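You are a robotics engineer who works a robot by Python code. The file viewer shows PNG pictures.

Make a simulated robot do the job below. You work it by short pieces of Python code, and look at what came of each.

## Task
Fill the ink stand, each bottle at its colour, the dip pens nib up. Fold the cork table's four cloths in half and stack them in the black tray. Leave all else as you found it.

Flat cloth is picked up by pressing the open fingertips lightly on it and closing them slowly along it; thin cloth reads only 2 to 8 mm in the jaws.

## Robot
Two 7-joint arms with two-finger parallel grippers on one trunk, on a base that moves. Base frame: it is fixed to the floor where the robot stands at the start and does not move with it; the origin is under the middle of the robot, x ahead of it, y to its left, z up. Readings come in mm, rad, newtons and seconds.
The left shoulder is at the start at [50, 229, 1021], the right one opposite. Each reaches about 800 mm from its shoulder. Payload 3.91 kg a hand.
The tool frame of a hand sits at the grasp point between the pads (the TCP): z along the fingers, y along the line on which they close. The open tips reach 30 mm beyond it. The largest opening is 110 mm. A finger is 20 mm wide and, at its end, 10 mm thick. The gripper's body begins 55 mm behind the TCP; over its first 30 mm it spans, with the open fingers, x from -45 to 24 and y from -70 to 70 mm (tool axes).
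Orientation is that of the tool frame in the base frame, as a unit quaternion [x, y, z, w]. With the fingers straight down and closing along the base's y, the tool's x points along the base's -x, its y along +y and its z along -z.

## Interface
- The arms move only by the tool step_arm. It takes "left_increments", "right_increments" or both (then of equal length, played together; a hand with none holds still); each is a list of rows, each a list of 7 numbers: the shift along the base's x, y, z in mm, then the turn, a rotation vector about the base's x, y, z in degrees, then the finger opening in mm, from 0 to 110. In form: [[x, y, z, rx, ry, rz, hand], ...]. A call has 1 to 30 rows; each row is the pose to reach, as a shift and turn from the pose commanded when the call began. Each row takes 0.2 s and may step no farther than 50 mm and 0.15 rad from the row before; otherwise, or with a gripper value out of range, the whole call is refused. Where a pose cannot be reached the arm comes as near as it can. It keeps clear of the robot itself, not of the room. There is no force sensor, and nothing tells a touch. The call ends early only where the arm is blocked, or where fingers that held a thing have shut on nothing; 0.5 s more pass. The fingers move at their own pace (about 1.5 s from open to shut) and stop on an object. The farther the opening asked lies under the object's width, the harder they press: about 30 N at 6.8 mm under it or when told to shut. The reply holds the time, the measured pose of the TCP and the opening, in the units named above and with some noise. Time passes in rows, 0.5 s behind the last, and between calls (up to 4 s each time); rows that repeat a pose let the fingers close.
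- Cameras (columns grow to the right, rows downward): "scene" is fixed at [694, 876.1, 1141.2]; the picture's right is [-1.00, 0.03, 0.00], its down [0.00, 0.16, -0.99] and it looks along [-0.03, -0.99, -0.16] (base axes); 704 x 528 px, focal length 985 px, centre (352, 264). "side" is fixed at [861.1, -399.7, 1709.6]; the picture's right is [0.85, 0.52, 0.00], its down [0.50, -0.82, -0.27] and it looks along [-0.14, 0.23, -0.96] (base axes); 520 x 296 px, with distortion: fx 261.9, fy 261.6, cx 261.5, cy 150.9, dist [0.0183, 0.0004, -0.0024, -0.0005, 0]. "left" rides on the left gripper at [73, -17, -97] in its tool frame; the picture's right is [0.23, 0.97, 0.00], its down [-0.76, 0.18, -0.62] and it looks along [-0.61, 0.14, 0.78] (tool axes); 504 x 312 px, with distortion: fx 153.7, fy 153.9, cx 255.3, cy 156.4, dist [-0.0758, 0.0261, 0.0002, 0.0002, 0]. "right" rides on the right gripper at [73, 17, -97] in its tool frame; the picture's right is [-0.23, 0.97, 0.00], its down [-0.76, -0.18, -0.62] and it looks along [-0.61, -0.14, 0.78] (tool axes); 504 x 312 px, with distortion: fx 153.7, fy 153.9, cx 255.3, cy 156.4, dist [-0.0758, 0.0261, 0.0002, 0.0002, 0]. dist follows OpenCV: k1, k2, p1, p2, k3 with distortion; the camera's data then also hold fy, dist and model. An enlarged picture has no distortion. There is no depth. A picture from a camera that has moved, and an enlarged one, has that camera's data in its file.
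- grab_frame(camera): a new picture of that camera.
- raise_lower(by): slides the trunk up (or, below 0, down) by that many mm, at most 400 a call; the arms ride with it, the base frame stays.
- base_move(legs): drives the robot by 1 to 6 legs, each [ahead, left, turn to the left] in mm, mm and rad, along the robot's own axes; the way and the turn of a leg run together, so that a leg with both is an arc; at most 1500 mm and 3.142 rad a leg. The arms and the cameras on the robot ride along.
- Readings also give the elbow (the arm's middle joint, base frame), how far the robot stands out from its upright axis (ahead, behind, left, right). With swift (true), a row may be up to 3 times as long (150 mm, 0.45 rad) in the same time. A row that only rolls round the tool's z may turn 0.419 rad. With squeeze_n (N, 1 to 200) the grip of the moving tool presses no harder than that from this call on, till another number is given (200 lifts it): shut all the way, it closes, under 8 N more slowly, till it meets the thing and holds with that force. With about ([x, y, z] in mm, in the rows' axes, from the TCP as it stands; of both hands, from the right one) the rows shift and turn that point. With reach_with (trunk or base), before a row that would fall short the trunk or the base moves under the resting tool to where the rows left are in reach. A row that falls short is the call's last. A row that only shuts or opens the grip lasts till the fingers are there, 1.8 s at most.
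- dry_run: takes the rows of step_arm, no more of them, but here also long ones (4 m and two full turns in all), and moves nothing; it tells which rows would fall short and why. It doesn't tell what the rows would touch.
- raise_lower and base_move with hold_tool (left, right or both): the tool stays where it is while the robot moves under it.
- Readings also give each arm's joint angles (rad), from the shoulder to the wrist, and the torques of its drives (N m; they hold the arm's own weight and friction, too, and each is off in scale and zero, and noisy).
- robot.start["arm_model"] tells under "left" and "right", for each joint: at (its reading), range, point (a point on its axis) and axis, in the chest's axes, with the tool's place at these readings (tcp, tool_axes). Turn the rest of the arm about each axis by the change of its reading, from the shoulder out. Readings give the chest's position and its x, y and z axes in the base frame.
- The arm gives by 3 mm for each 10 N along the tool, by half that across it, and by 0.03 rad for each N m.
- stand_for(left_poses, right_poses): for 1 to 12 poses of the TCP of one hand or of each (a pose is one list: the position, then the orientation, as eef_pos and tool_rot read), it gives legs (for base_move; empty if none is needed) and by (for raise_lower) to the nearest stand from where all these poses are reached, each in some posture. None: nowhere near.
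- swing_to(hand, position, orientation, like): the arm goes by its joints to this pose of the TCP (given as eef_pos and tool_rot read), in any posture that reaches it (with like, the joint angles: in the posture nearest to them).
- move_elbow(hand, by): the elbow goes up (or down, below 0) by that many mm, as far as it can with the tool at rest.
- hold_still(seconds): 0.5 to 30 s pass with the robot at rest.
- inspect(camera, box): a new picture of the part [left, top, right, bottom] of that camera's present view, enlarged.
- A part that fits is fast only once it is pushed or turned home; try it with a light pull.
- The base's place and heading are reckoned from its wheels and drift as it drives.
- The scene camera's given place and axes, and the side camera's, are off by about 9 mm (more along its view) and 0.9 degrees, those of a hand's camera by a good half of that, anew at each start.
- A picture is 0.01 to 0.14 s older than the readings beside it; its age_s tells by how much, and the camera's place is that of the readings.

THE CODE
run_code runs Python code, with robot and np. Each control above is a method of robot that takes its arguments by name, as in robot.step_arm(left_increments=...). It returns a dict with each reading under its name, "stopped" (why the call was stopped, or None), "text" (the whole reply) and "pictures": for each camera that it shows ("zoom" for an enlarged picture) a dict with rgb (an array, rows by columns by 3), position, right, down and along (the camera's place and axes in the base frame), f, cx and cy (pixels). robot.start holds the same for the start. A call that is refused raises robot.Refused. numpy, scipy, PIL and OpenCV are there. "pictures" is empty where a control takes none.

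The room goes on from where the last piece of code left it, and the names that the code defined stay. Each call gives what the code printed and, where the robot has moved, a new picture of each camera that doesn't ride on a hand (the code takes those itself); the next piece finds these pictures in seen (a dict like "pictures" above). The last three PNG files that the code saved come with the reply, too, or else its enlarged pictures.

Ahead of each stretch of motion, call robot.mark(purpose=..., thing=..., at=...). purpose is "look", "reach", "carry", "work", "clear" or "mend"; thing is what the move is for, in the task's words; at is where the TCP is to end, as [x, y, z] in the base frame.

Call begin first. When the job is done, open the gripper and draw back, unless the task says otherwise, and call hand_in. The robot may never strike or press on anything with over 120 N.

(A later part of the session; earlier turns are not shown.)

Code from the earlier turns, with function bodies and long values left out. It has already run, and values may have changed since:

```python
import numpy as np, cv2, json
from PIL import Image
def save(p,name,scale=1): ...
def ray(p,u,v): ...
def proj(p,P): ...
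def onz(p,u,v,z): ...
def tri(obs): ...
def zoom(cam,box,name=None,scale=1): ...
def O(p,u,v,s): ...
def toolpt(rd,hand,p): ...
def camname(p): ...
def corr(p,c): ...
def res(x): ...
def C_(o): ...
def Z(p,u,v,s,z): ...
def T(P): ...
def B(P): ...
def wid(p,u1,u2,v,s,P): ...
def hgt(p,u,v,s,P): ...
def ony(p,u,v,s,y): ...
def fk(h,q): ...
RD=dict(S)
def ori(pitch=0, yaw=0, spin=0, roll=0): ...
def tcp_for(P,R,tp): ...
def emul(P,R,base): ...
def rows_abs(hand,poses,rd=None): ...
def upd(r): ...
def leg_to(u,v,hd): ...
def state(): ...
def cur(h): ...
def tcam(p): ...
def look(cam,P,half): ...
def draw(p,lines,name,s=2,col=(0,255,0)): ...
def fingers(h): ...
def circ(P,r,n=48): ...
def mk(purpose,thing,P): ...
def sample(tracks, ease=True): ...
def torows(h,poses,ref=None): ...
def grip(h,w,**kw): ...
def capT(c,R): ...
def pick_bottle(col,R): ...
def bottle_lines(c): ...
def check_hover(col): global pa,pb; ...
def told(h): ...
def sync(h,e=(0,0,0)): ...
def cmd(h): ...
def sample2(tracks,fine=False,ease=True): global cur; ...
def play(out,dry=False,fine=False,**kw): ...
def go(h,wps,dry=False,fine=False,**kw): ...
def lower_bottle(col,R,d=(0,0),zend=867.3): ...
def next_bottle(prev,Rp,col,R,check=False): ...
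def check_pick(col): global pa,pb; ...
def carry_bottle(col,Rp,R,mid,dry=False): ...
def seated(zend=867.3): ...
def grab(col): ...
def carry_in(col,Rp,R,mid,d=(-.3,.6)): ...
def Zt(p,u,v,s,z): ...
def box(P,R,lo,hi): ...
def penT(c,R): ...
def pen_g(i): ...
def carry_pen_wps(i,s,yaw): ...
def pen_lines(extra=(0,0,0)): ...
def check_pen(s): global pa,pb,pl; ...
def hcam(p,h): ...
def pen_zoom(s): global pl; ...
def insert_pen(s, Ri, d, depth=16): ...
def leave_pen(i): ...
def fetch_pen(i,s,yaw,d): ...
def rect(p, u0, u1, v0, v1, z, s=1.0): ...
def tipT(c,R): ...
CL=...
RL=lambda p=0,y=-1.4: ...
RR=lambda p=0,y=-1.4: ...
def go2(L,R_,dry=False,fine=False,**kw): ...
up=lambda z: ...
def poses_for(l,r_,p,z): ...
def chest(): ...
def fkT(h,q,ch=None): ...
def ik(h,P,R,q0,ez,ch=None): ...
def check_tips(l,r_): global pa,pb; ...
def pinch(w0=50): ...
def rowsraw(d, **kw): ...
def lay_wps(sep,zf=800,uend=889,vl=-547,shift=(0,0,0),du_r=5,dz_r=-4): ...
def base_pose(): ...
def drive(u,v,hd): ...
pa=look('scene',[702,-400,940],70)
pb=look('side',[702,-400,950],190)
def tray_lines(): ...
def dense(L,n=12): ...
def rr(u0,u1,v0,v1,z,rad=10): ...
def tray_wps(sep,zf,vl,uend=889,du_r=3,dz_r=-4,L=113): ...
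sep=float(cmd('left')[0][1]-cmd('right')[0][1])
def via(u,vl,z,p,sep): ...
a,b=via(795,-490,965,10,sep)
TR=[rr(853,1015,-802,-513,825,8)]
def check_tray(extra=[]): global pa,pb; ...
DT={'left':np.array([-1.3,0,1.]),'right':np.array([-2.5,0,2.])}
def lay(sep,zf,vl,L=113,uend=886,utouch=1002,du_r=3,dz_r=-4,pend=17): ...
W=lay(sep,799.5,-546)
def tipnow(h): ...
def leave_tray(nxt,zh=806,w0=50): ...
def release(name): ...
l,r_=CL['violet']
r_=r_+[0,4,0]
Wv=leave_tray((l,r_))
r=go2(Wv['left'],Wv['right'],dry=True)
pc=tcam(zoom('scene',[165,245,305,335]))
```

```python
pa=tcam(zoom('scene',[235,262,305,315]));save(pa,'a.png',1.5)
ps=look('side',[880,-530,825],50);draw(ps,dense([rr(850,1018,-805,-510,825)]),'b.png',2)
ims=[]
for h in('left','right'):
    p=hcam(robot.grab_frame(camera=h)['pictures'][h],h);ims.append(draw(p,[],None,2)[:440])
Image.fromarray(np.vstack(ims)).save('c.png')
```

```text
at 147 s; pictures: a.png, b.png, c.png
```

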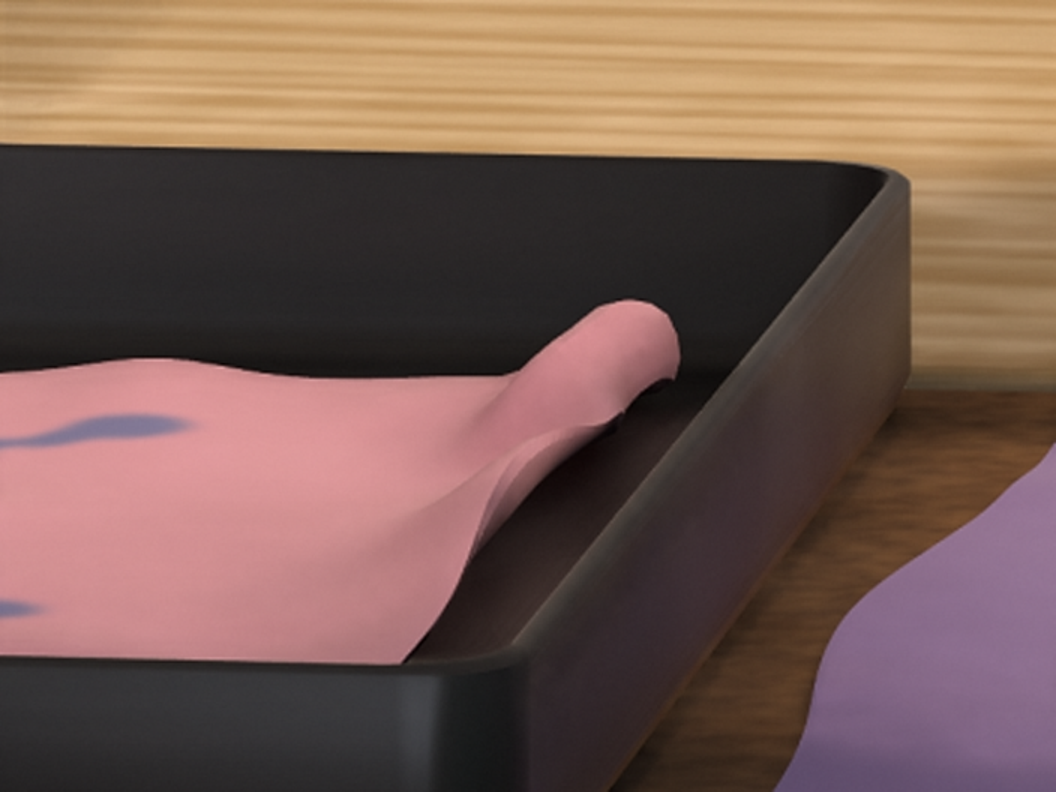

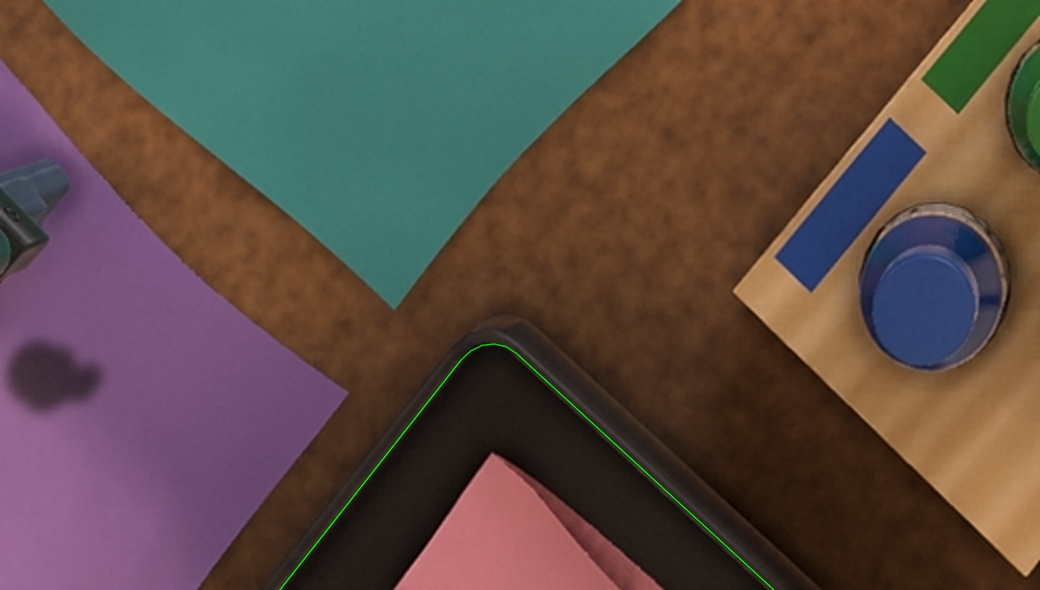

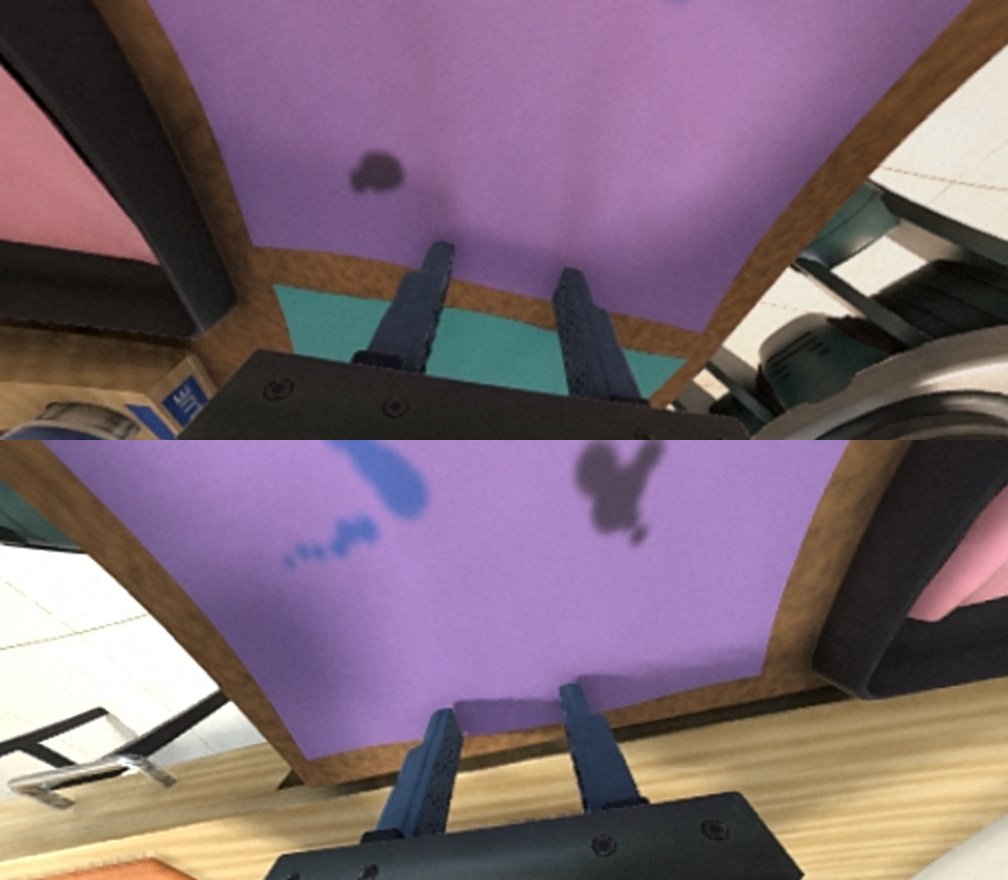

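```python
def press_pinch(name,l,r_,zl=794.8,zr=794.8,du=(0,0),w0=50):
    d={};ws=list(range(w0-5,16,-5))+[14,0]
    for h,c,z,x in(('left',l,zl,du[0]),('right',r_,zr,du[1])):
        P,R=cur(h);s=c+[x,0,z]-(P+R.apply([0,0,30]))
        d[h]=[(s*[.7,.7,.45],w0),(s*[1,1,.8],w0),(s,w0),(s,w0)]+[(s,w) for w in ws]
    mk('work',name+' cloth',tipT(l+up(zl),RL()))
    return rowsraw(d,squeeze_n=30)
def pinch_pics(l,r_):
    global pa,pb
    pa=look('scene',(l*.55+r_*.45)+up(815),105);save(pa,'a.png',1.5)
    ims=[]
    for h in('left','right'):
        ims.append(draw(zoom(h,[110,20,400,200]),[],None,2)[:560])
    Image.fromarray(np.vstack(ims)).save('b.png')
r=press_pinch('violet',l,r_,794.7,794.5);pinch_pics(l,r_)
```

```text
t 156.5 widths 1.8 2.6 lag [-0.8 -0.8  0.2] [0.4 0.6 0.8]
at 157 s; pictures: scene, side, a.png, b.png
```

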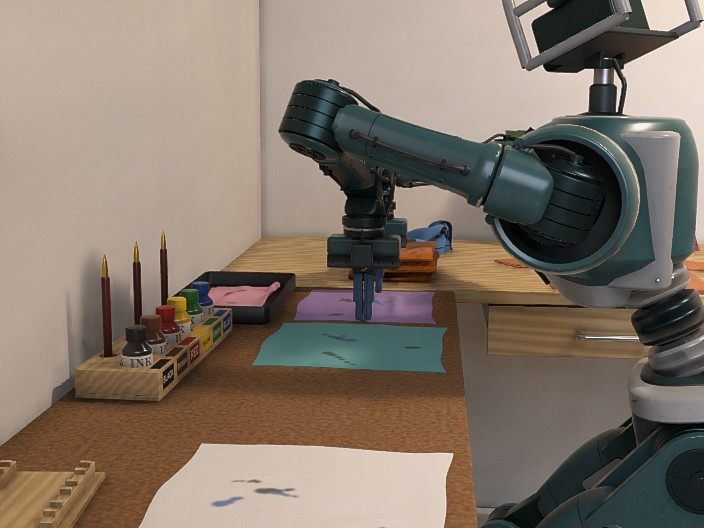

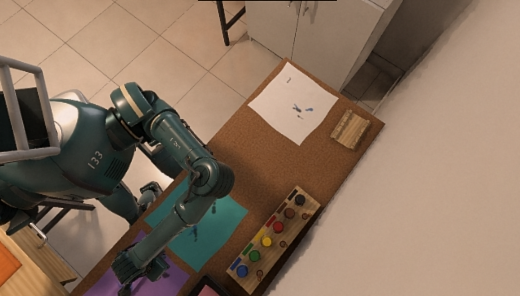

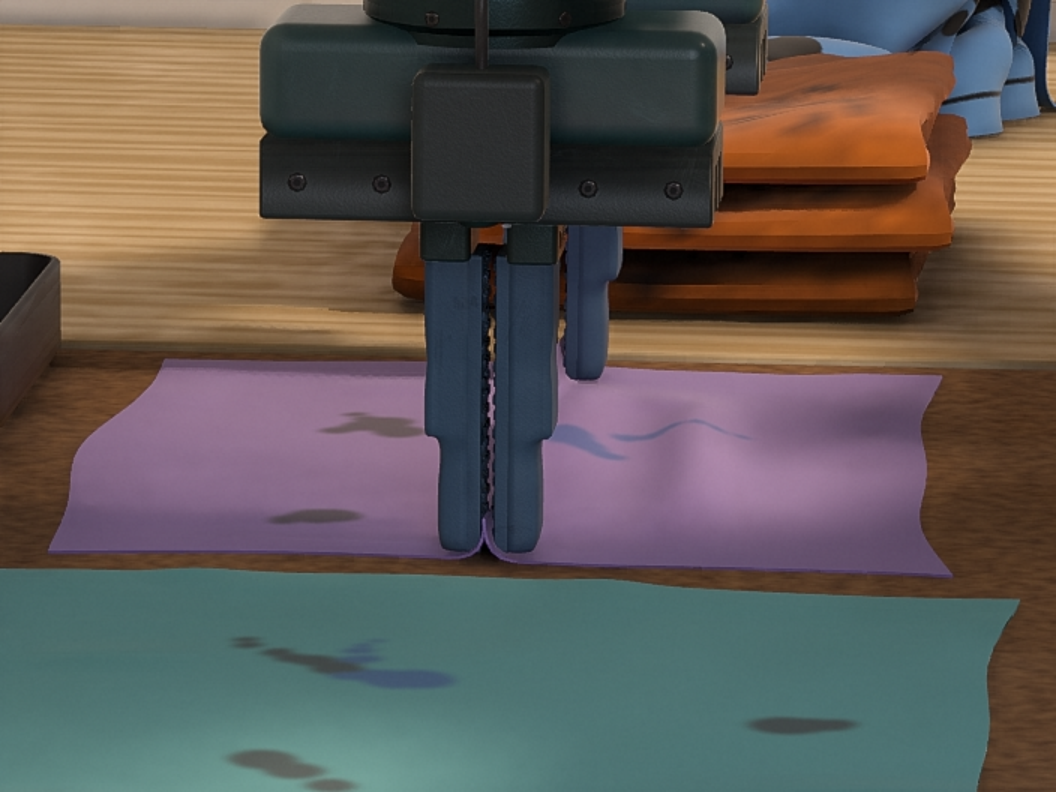

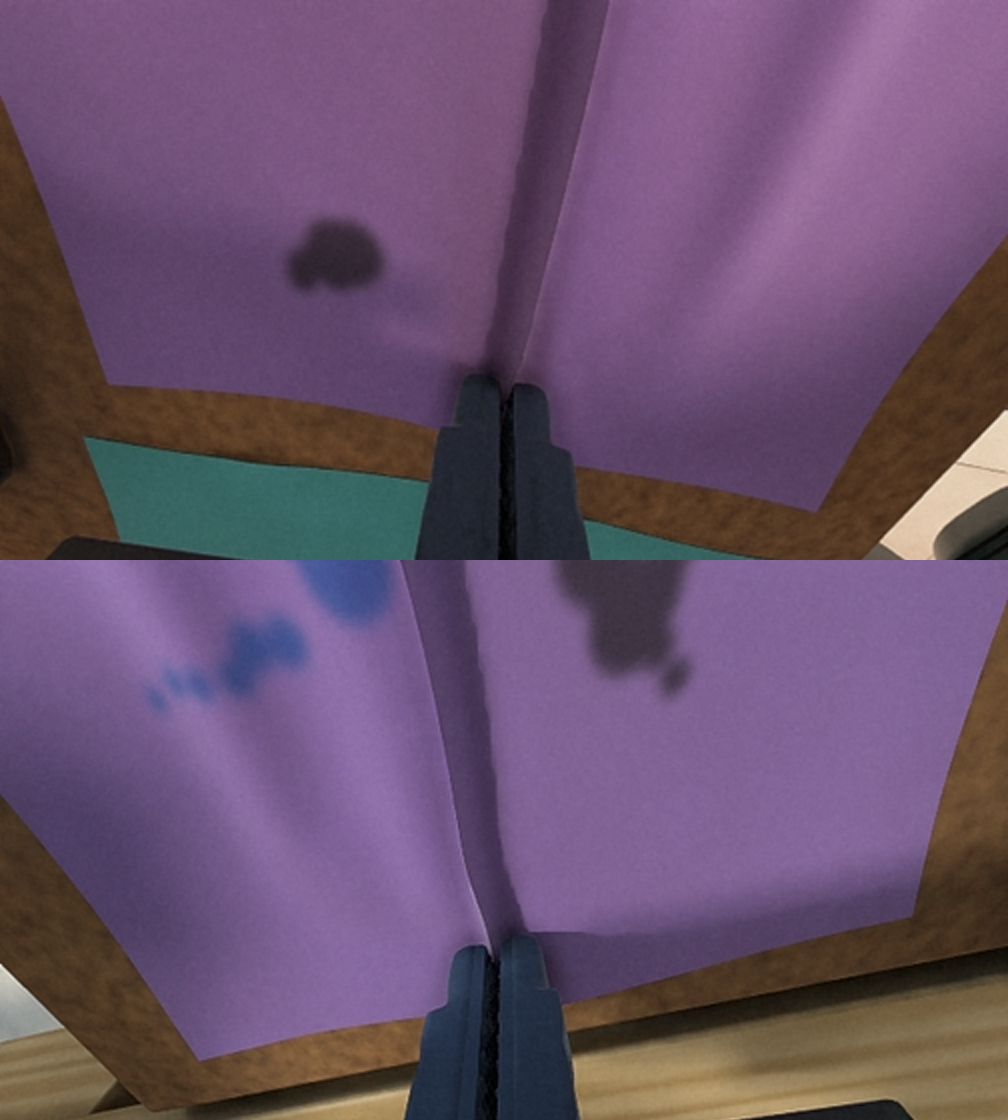

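```python
for nm,(u,v) in dict(nl=(950,576),fl=(50,550),nr=(942,376),fr=(163,360)).items(): print(nm,Zt(pa,u,v,1.5,796.6))
print(tipnow('left'),tipnow('right'))
def lift_wps(W,dv=0):
    out={}
    for h,Rf in(('left',RL),('right',RR)):
        t=tipnow(h);R=cmd(h)[1]
        out[h]=[(tipT(t+up(25),R),R,0,10),(tipT(t+up(115),R),R,0,22)]
    tl=tipnow('left');s=tl[1]-tipnow('right')[1]
    a,b=via(770,(tl[1]*.35+W['left'][0][0][1]*.65),962,9,s)
    out['left']+=a+W['left'][:2];out['right']+=b+W['right'][:2]
    return out
sep=float(tipnow('left')[1]-tipnow('right')[1]);print(sep)
W=lay(sep,803,-546,L=114,uend=885,utouch=999,du_r=0,dz_r=0)
Wl=lift_wps(W)
r=go2(Wl['left']+W['left'][2:],Wl['right']+W['right'][2:],dry=True);assert 'every row' in r['text']
mk('carry','violet cloth',W['left'][-1][0]);go2(Wl['left'],Wl['right'])
TR=[rr(849,1011,-802,-513,825,8)];check_tray()
```

```text
nl [ 590.3 -542.7  796.6]
fl [ 812.9 -547.6  796.6]
nr [ 591.9 -795.6  796.6]
fr [ 814.9 -794.5  796.6]
[ 705.3 -564.1  796.3] [ 699.6 -786.2  795.5]
222.10370946047817
37 rows: every row is in reach
left 20 rows; at [ 977.5 -546.3  958.7] err [-0.6 -0.3 -1.9] lag [-0.6 -0.3 -1.9] 0.32 w 1.8 elbow [ 728.8 -281.1 1144.2]
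right 20 rows; at [ 978.7 -768.2  959.2] err [-0.6 -0.1 -0.4] lag [-0.6 -0.1 -0.4] 0.19 w 1.8 elbow [ 581.9 -854.  1057.9]
at 162 s; pictures: scene, side, a.png, b.png
```

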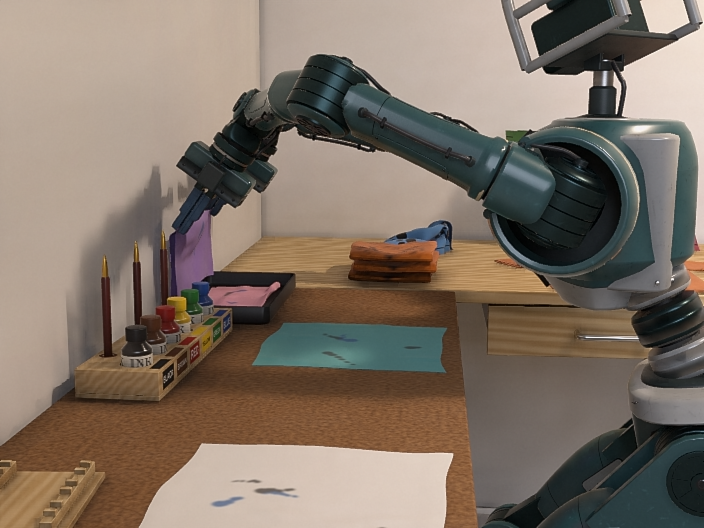

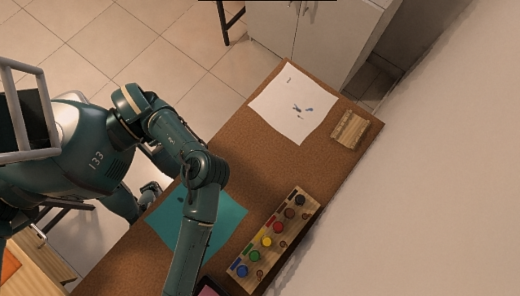

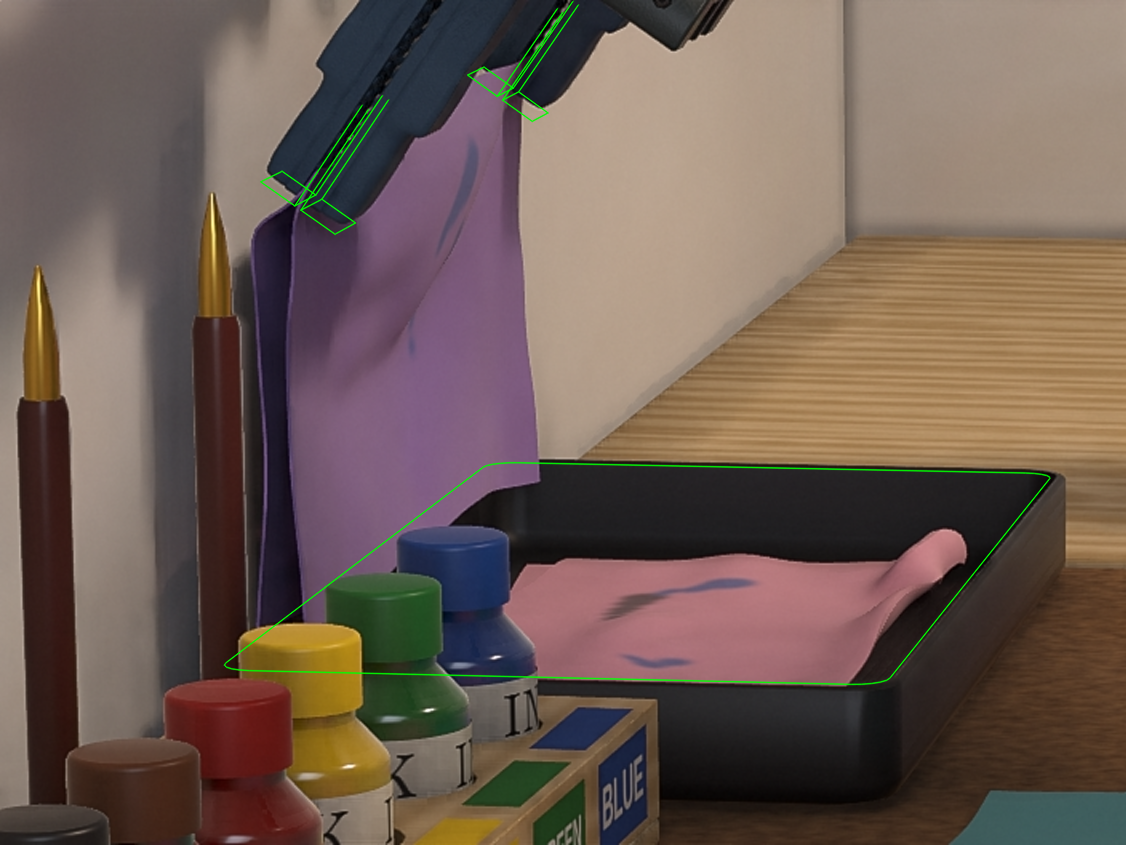

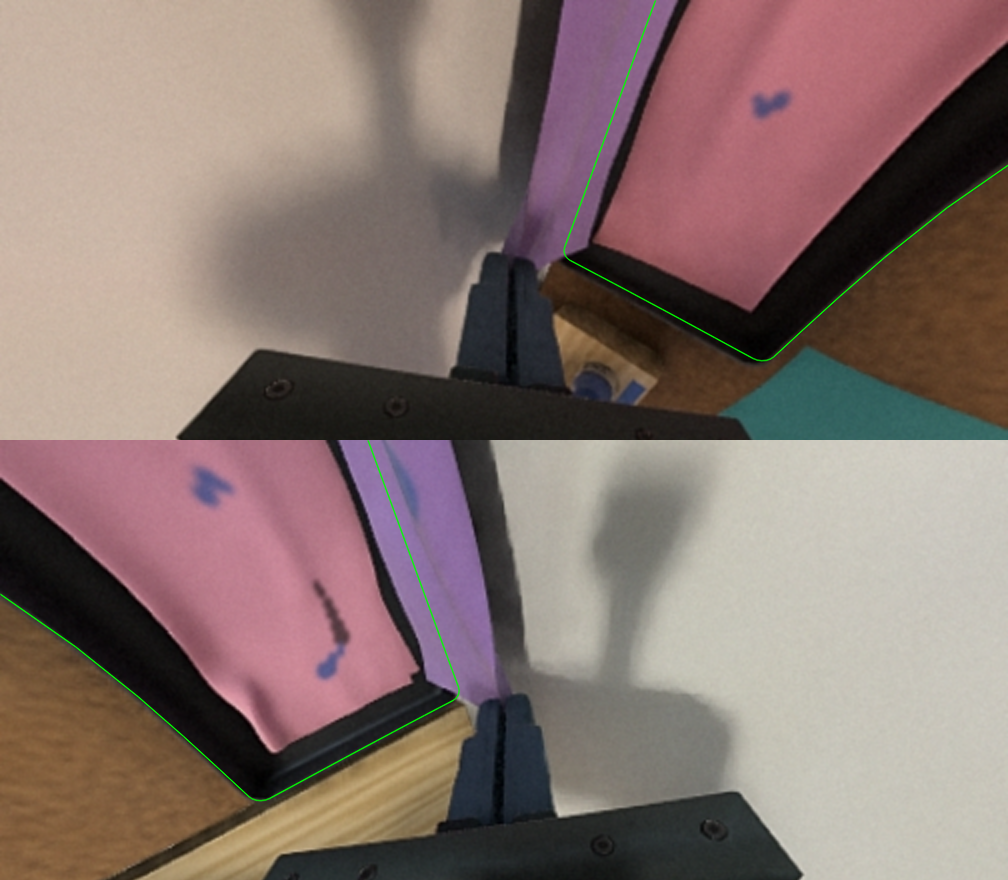

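```python
W=lay(sep,803,-546,L=114,uend=882,utouch=996,du_r=0,dz_r=0)
W['left'][-1]=(W['left'][-1][0]+up(1.5),)+W['left'][-1][1:];W['right'][-1]=(W['right'][-1][0]+up(1.5),)+W['right'][-1][1:]
go2(W['left'][2:],W['right'][2:])
import warnings;warnings.filterwarnings('ignore')
def check_tray(extra=[],lines=True):
    global pa,pb,HP
    pa=tcam(zoom('scene',[150,225,305,335]));draw(pa,(TR+fingers('left')+fingers('right')+extra) if lines else [],'a.png',1.6)
    ims=[];HP={}
    for h in('left','right'):
        HP[h]=hcam(robot.grab_frame(camera=h)['pictures'][h],h);ims.append(draw(HP[h],[],None,2)[:440])
    Image.fromarray(np.vstack(ims)).save('b.png')
check_tray()
```

```text
left 18 rows; at [ 873.8 -546.7  835.8] err [-0.7 -0.7 -1.4] lag [-0.7 -0.7 -1.4] 0.33 w 1.8 elbow [ 744.2 -268.3 1106. ]
right 18 rows; at [ 875.5 -767.9  835.4] err [-0.3  0.2 -0.8] lag [-0.3  0.2 -0.8] 0.23 w 1.8 elbow [ 547.2 -902.  1018.9]
at 166 s; pictures: scene, side, a.png, b.png
```

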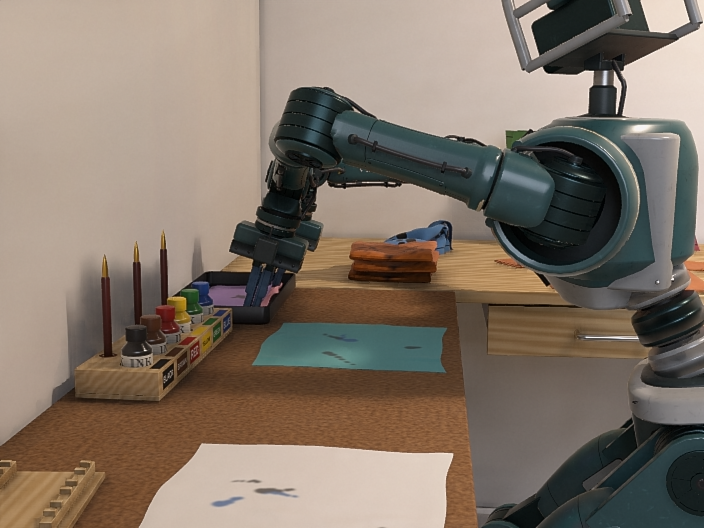

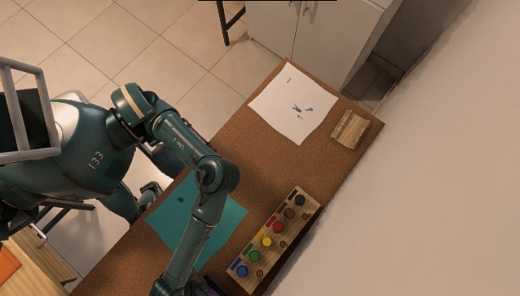

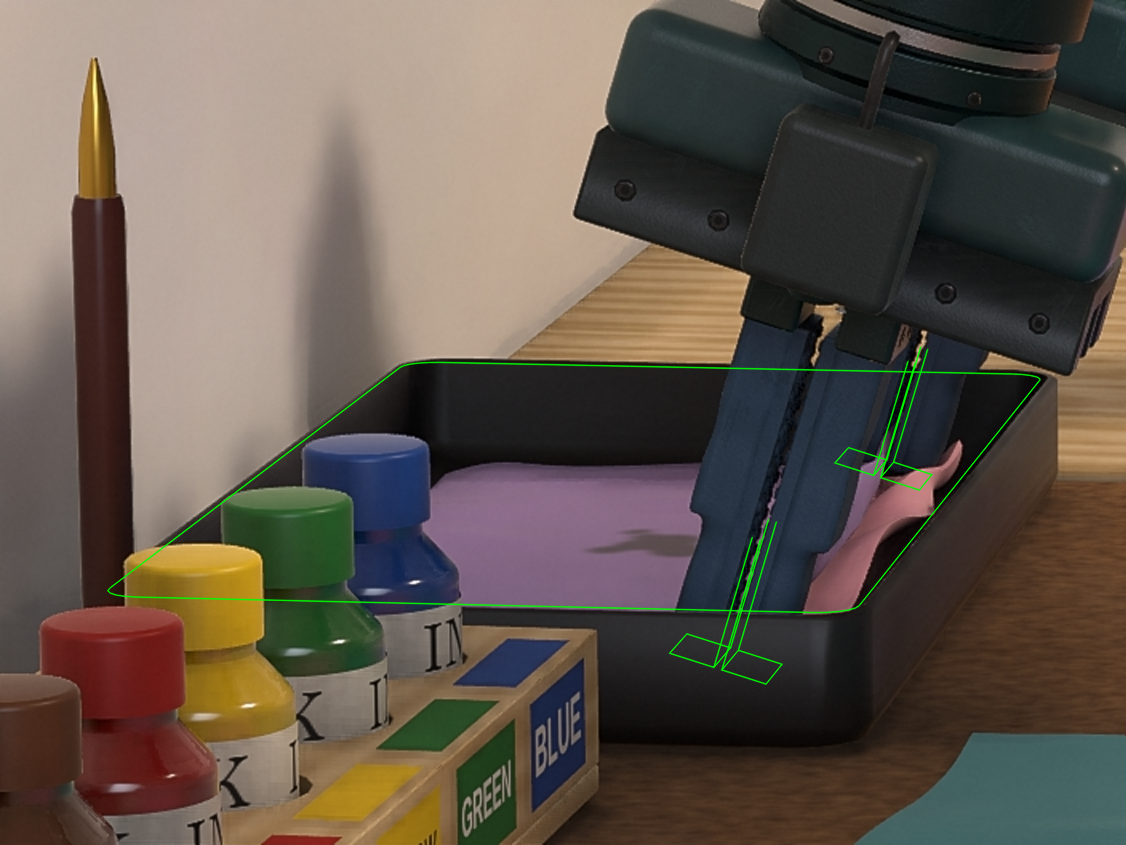

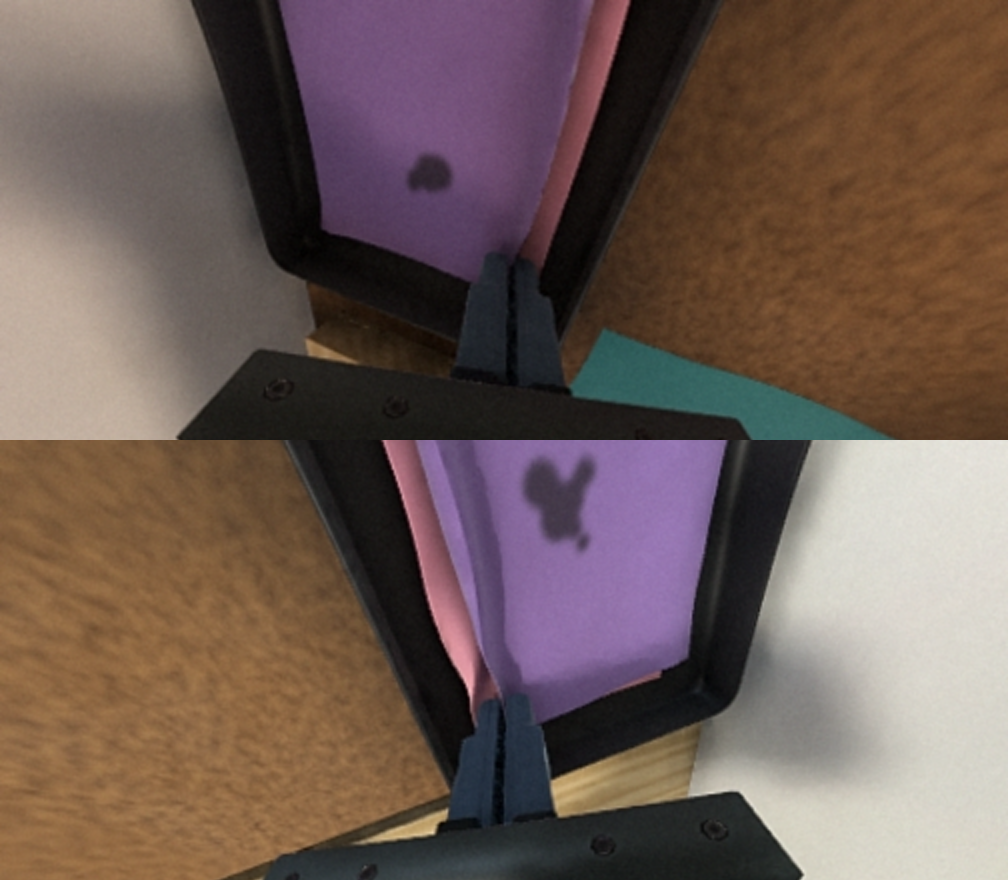

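```python
def leave_tray(nxt,zh=806,w0=50):
    out={}
    for h,Rf,c in(('left',RL,nxt[0]),('right',RR,nxt[1])):
        t=tipnow(h);R=cmd(h)[1]
        out[h]=[(tipT(t+[-4,0,11],R),R,15,7),(tipT(t+[-11,0,40],R),R,17,14)]
        if c is not None:
            m=(t+c)/2;m[2]=875
            out[h]+=[(tipT(m,Rf(7)),Rf(7),w0-8,32),(tipT(c+up(838)+[6,0,0],Rf()),Rf(),w0,28),(tipT(c+up(zh),Rf()),Rf(),w0,14)]
    return out
def release(name):
    mk('clear',name+' cloth',cmd('left')[0]+[-11,0,42])
    rowsraw({'left':[([0,0,1.5],15)]*2,'right':[([0,0,1.5],15)]*2})
l,r_=CL['teal'];r_=r_+[1.5,3,0];l=l+[-1.5,0,0]
Wv=leave_tray((l,r_))
r=go2(Wv['left'],Wv['right'],dry=True);assert 'every row' in r['text']
release('violet');Wv=leave_tray((l,r_));mk('reach','teal cloth',tipT(l+up(796),RL()));go2(Wv['left'],Wv['right'])
check_tips(l,r_)
pc=tcam(zoom('scene',[165,245,305,335]));draw(pc,TR,'c.png',1.6)
```

```text
18 rows: every row is in reach
t 166.2 widths 14.8 14.8 lag [-1.2 -1.  -1.9] [-0.5  0.3 -1.1]
left 18 rows; at [ 701.9 -292.8  834.4] err [-1.2 -0.8 -1.6] lag [-1.2 -0.8 -1.6] 0.26 w 48.4 elbow [ 633.2   -3.9 1072. ]
right 18 rows; at [ 700.  -513.2  835.1] err [-1.   0.3 -0.9] lag [-1.   0.3 -0.9] 0.2 w 50.7 elbow [ 612.5 -800.2 1032.9]
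at 170 s; pictures: scene, side, a.png, b.png, c.png
```

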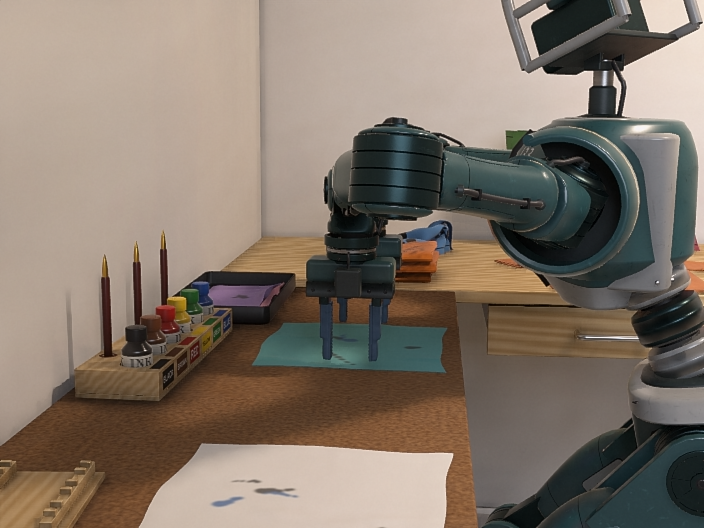

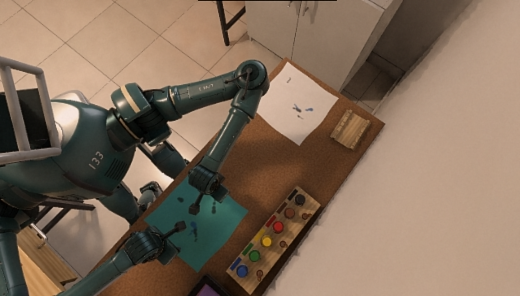

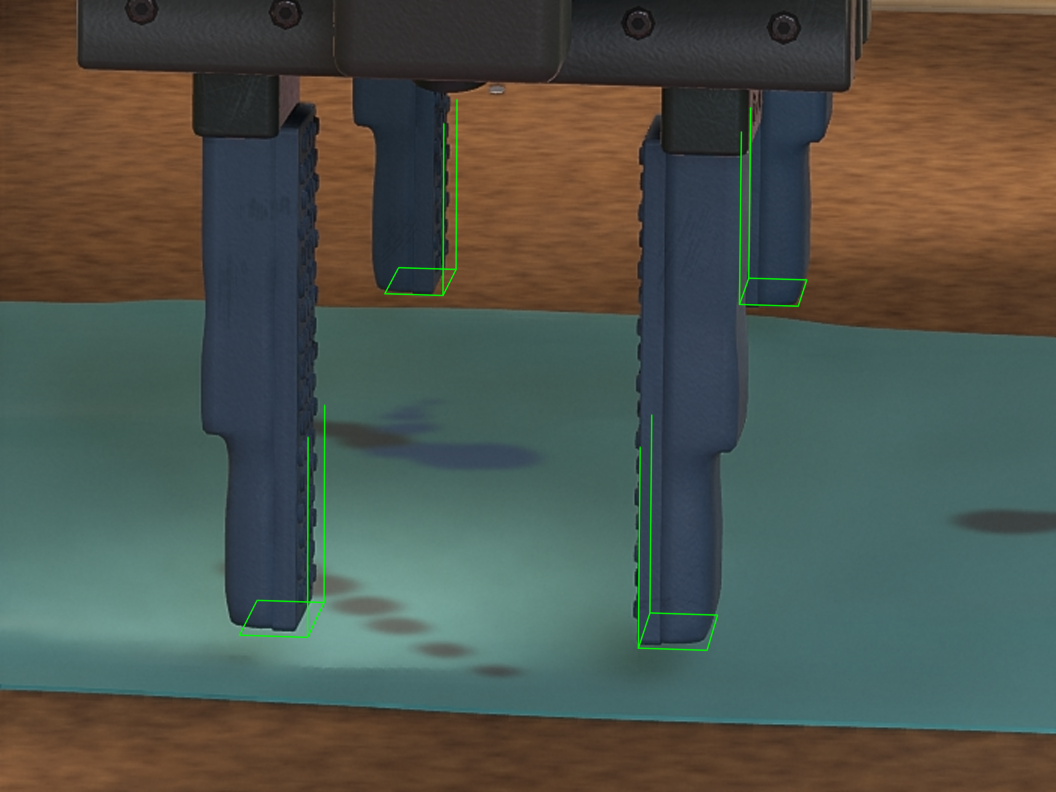

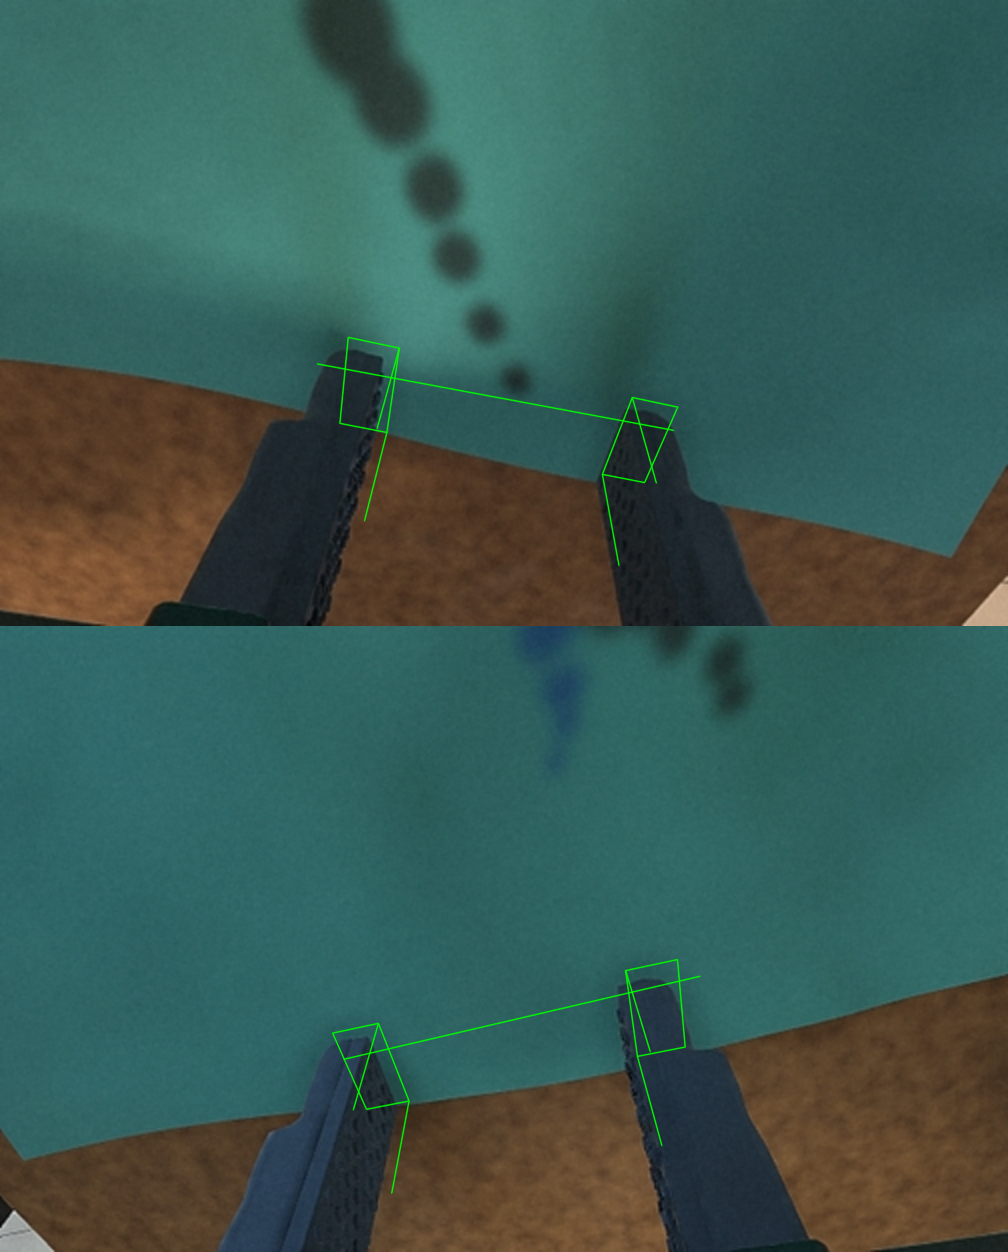

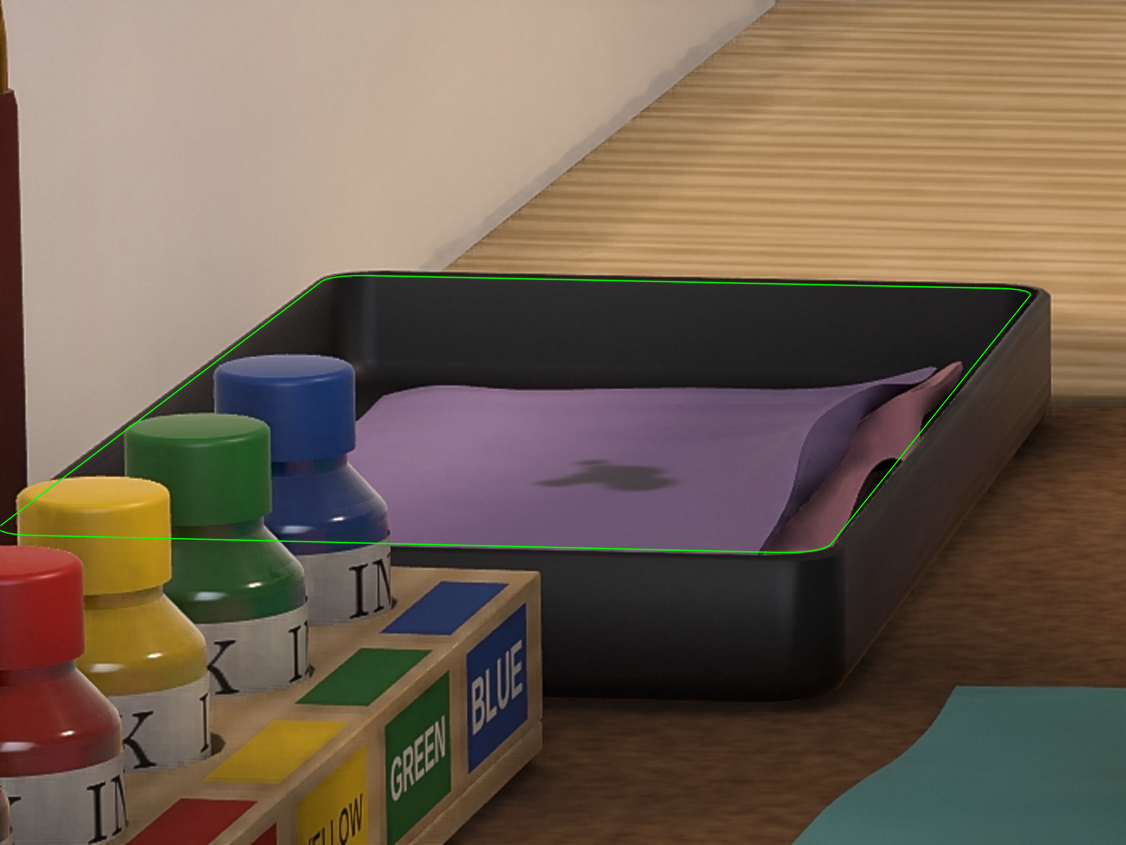

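```python
r=press_pinch('teal',l,r_,794.2,794.8,du=(-1.2,-.5));pinch_pics(l,r_)
```

```text
t 174.6 widths 1.8 2.1 lag [ 0.3 -1.2  0.8] [-0.5  0.4  1.7]
at 175 s; pictures: scene, side, a.png, b.png
```

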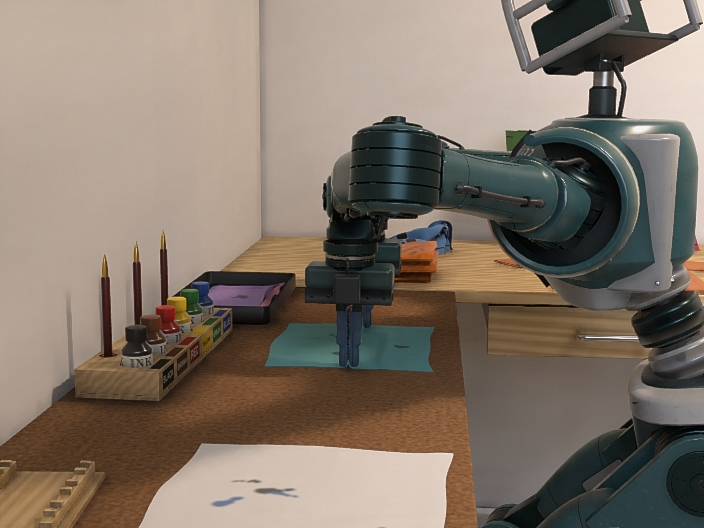

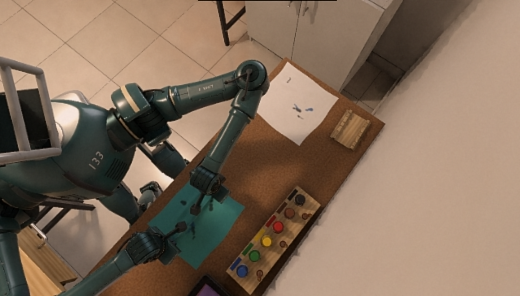

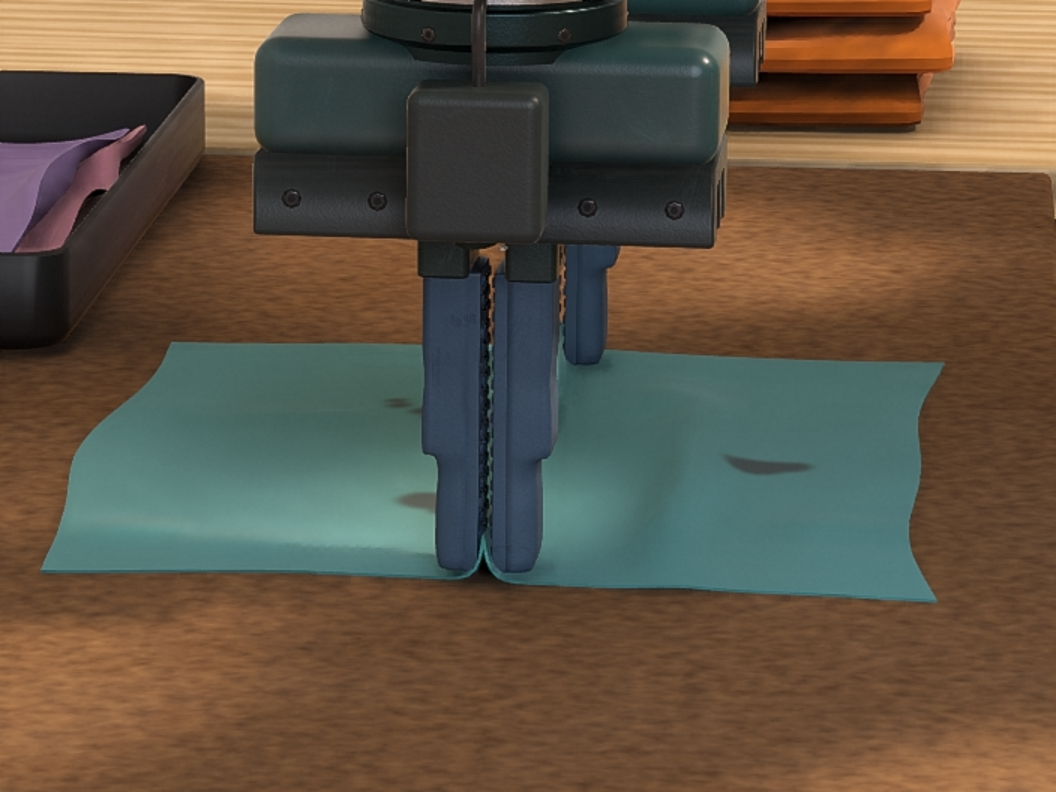

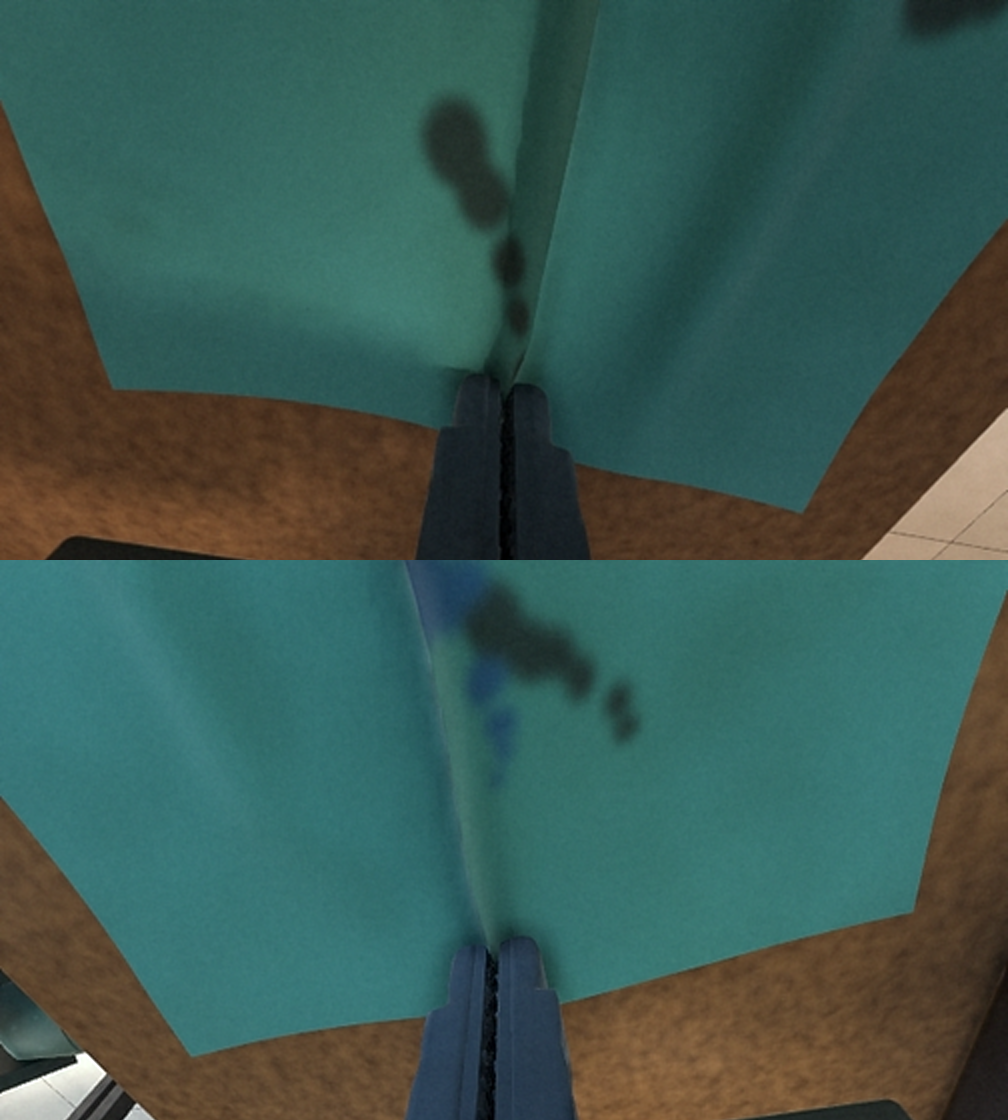

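```python
for nm,(u,v) in dict(nl=(936,601),fl=(42,570),nr=(944,363),fr=(171,342)).items(): print(nm,Zt(pa,u,v,1.5,796.6))
print(tipnow('left'),tipnow('right'))
sep=float(tipnow('left')[1]-tipnow('right')[1])
def lay2(sep,zf,**k):
    W=lay(sep,zf,-546,L=113,du_r=0,dz_r=0,**k)
    for h in W: W[h][-1]=(W[h][-1][0]+up(1.5),)+W[h][-1][1:]
    return W
W=lay2(sep,807,uend=881,utouch=995)
Wl=lift_wps(W)
r=go2(Wl['left']+W['left'][2:],Wl['right']+W['right'][2:],dry=True);assert 'every row' in r['text']
mk('carry','teal cloth',W['left'][-1][0]);go2(Wl['left'],Wl['right'])
pc=tcam(zoom('scene',[130,200,305,331]));draw(pc,TR,'c.png',1.4)
assert RD['left_width']>1 and RD['right_width']>1
go2(W['left'][2:],W['right'][2:]);check_tray(lines=False)
```

```text
nl [ 594.7 -269.3  796.6]
fl [ 812.6 -274.8  796.6]
nr [ 592.5 -520.   796.6]
fr [ 816.8 -522.9  796.6]
[ 703.1 -291.3  795.8] [ 701.5 -513.7  795.7]
41 rows: every row is in reach
left 24 rows; at [ 973.5 -546.4  962.2] err [-0.6 -0.4 -1.4] lag [-0.6 -0.4 -1.4] 0.07 w 1.8 elbow [ 725.6 -281.7 1151.7]
right 24 rows; at [ 974.3 -767.8  962.1] err [-1.   0.6 -0.5] lag [-1.   0.6 -0.5] 0.12 w 1.8 elbow [ 580.2 -857.3 1053. ]
left 18 rows; at [ 872.4 -546.3  839.8] err [-1.1 -0.3 -1.4] lag [-1.1 -0.3 -1.4] 0.48 w 1.8 elbow [ 741.3 -268.7 1113. ]
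right 18 rows; at [ 873.9 -768.8  839. ] err [-0.9 -0.4 -1.2] lag [-0.9 -0.4 -1.2] 0.25 w 1.8 elbow [ 545.3 -904.2 1013. ]
at 184 s; pictures: scene, side, c.png, a.png, b.png
```

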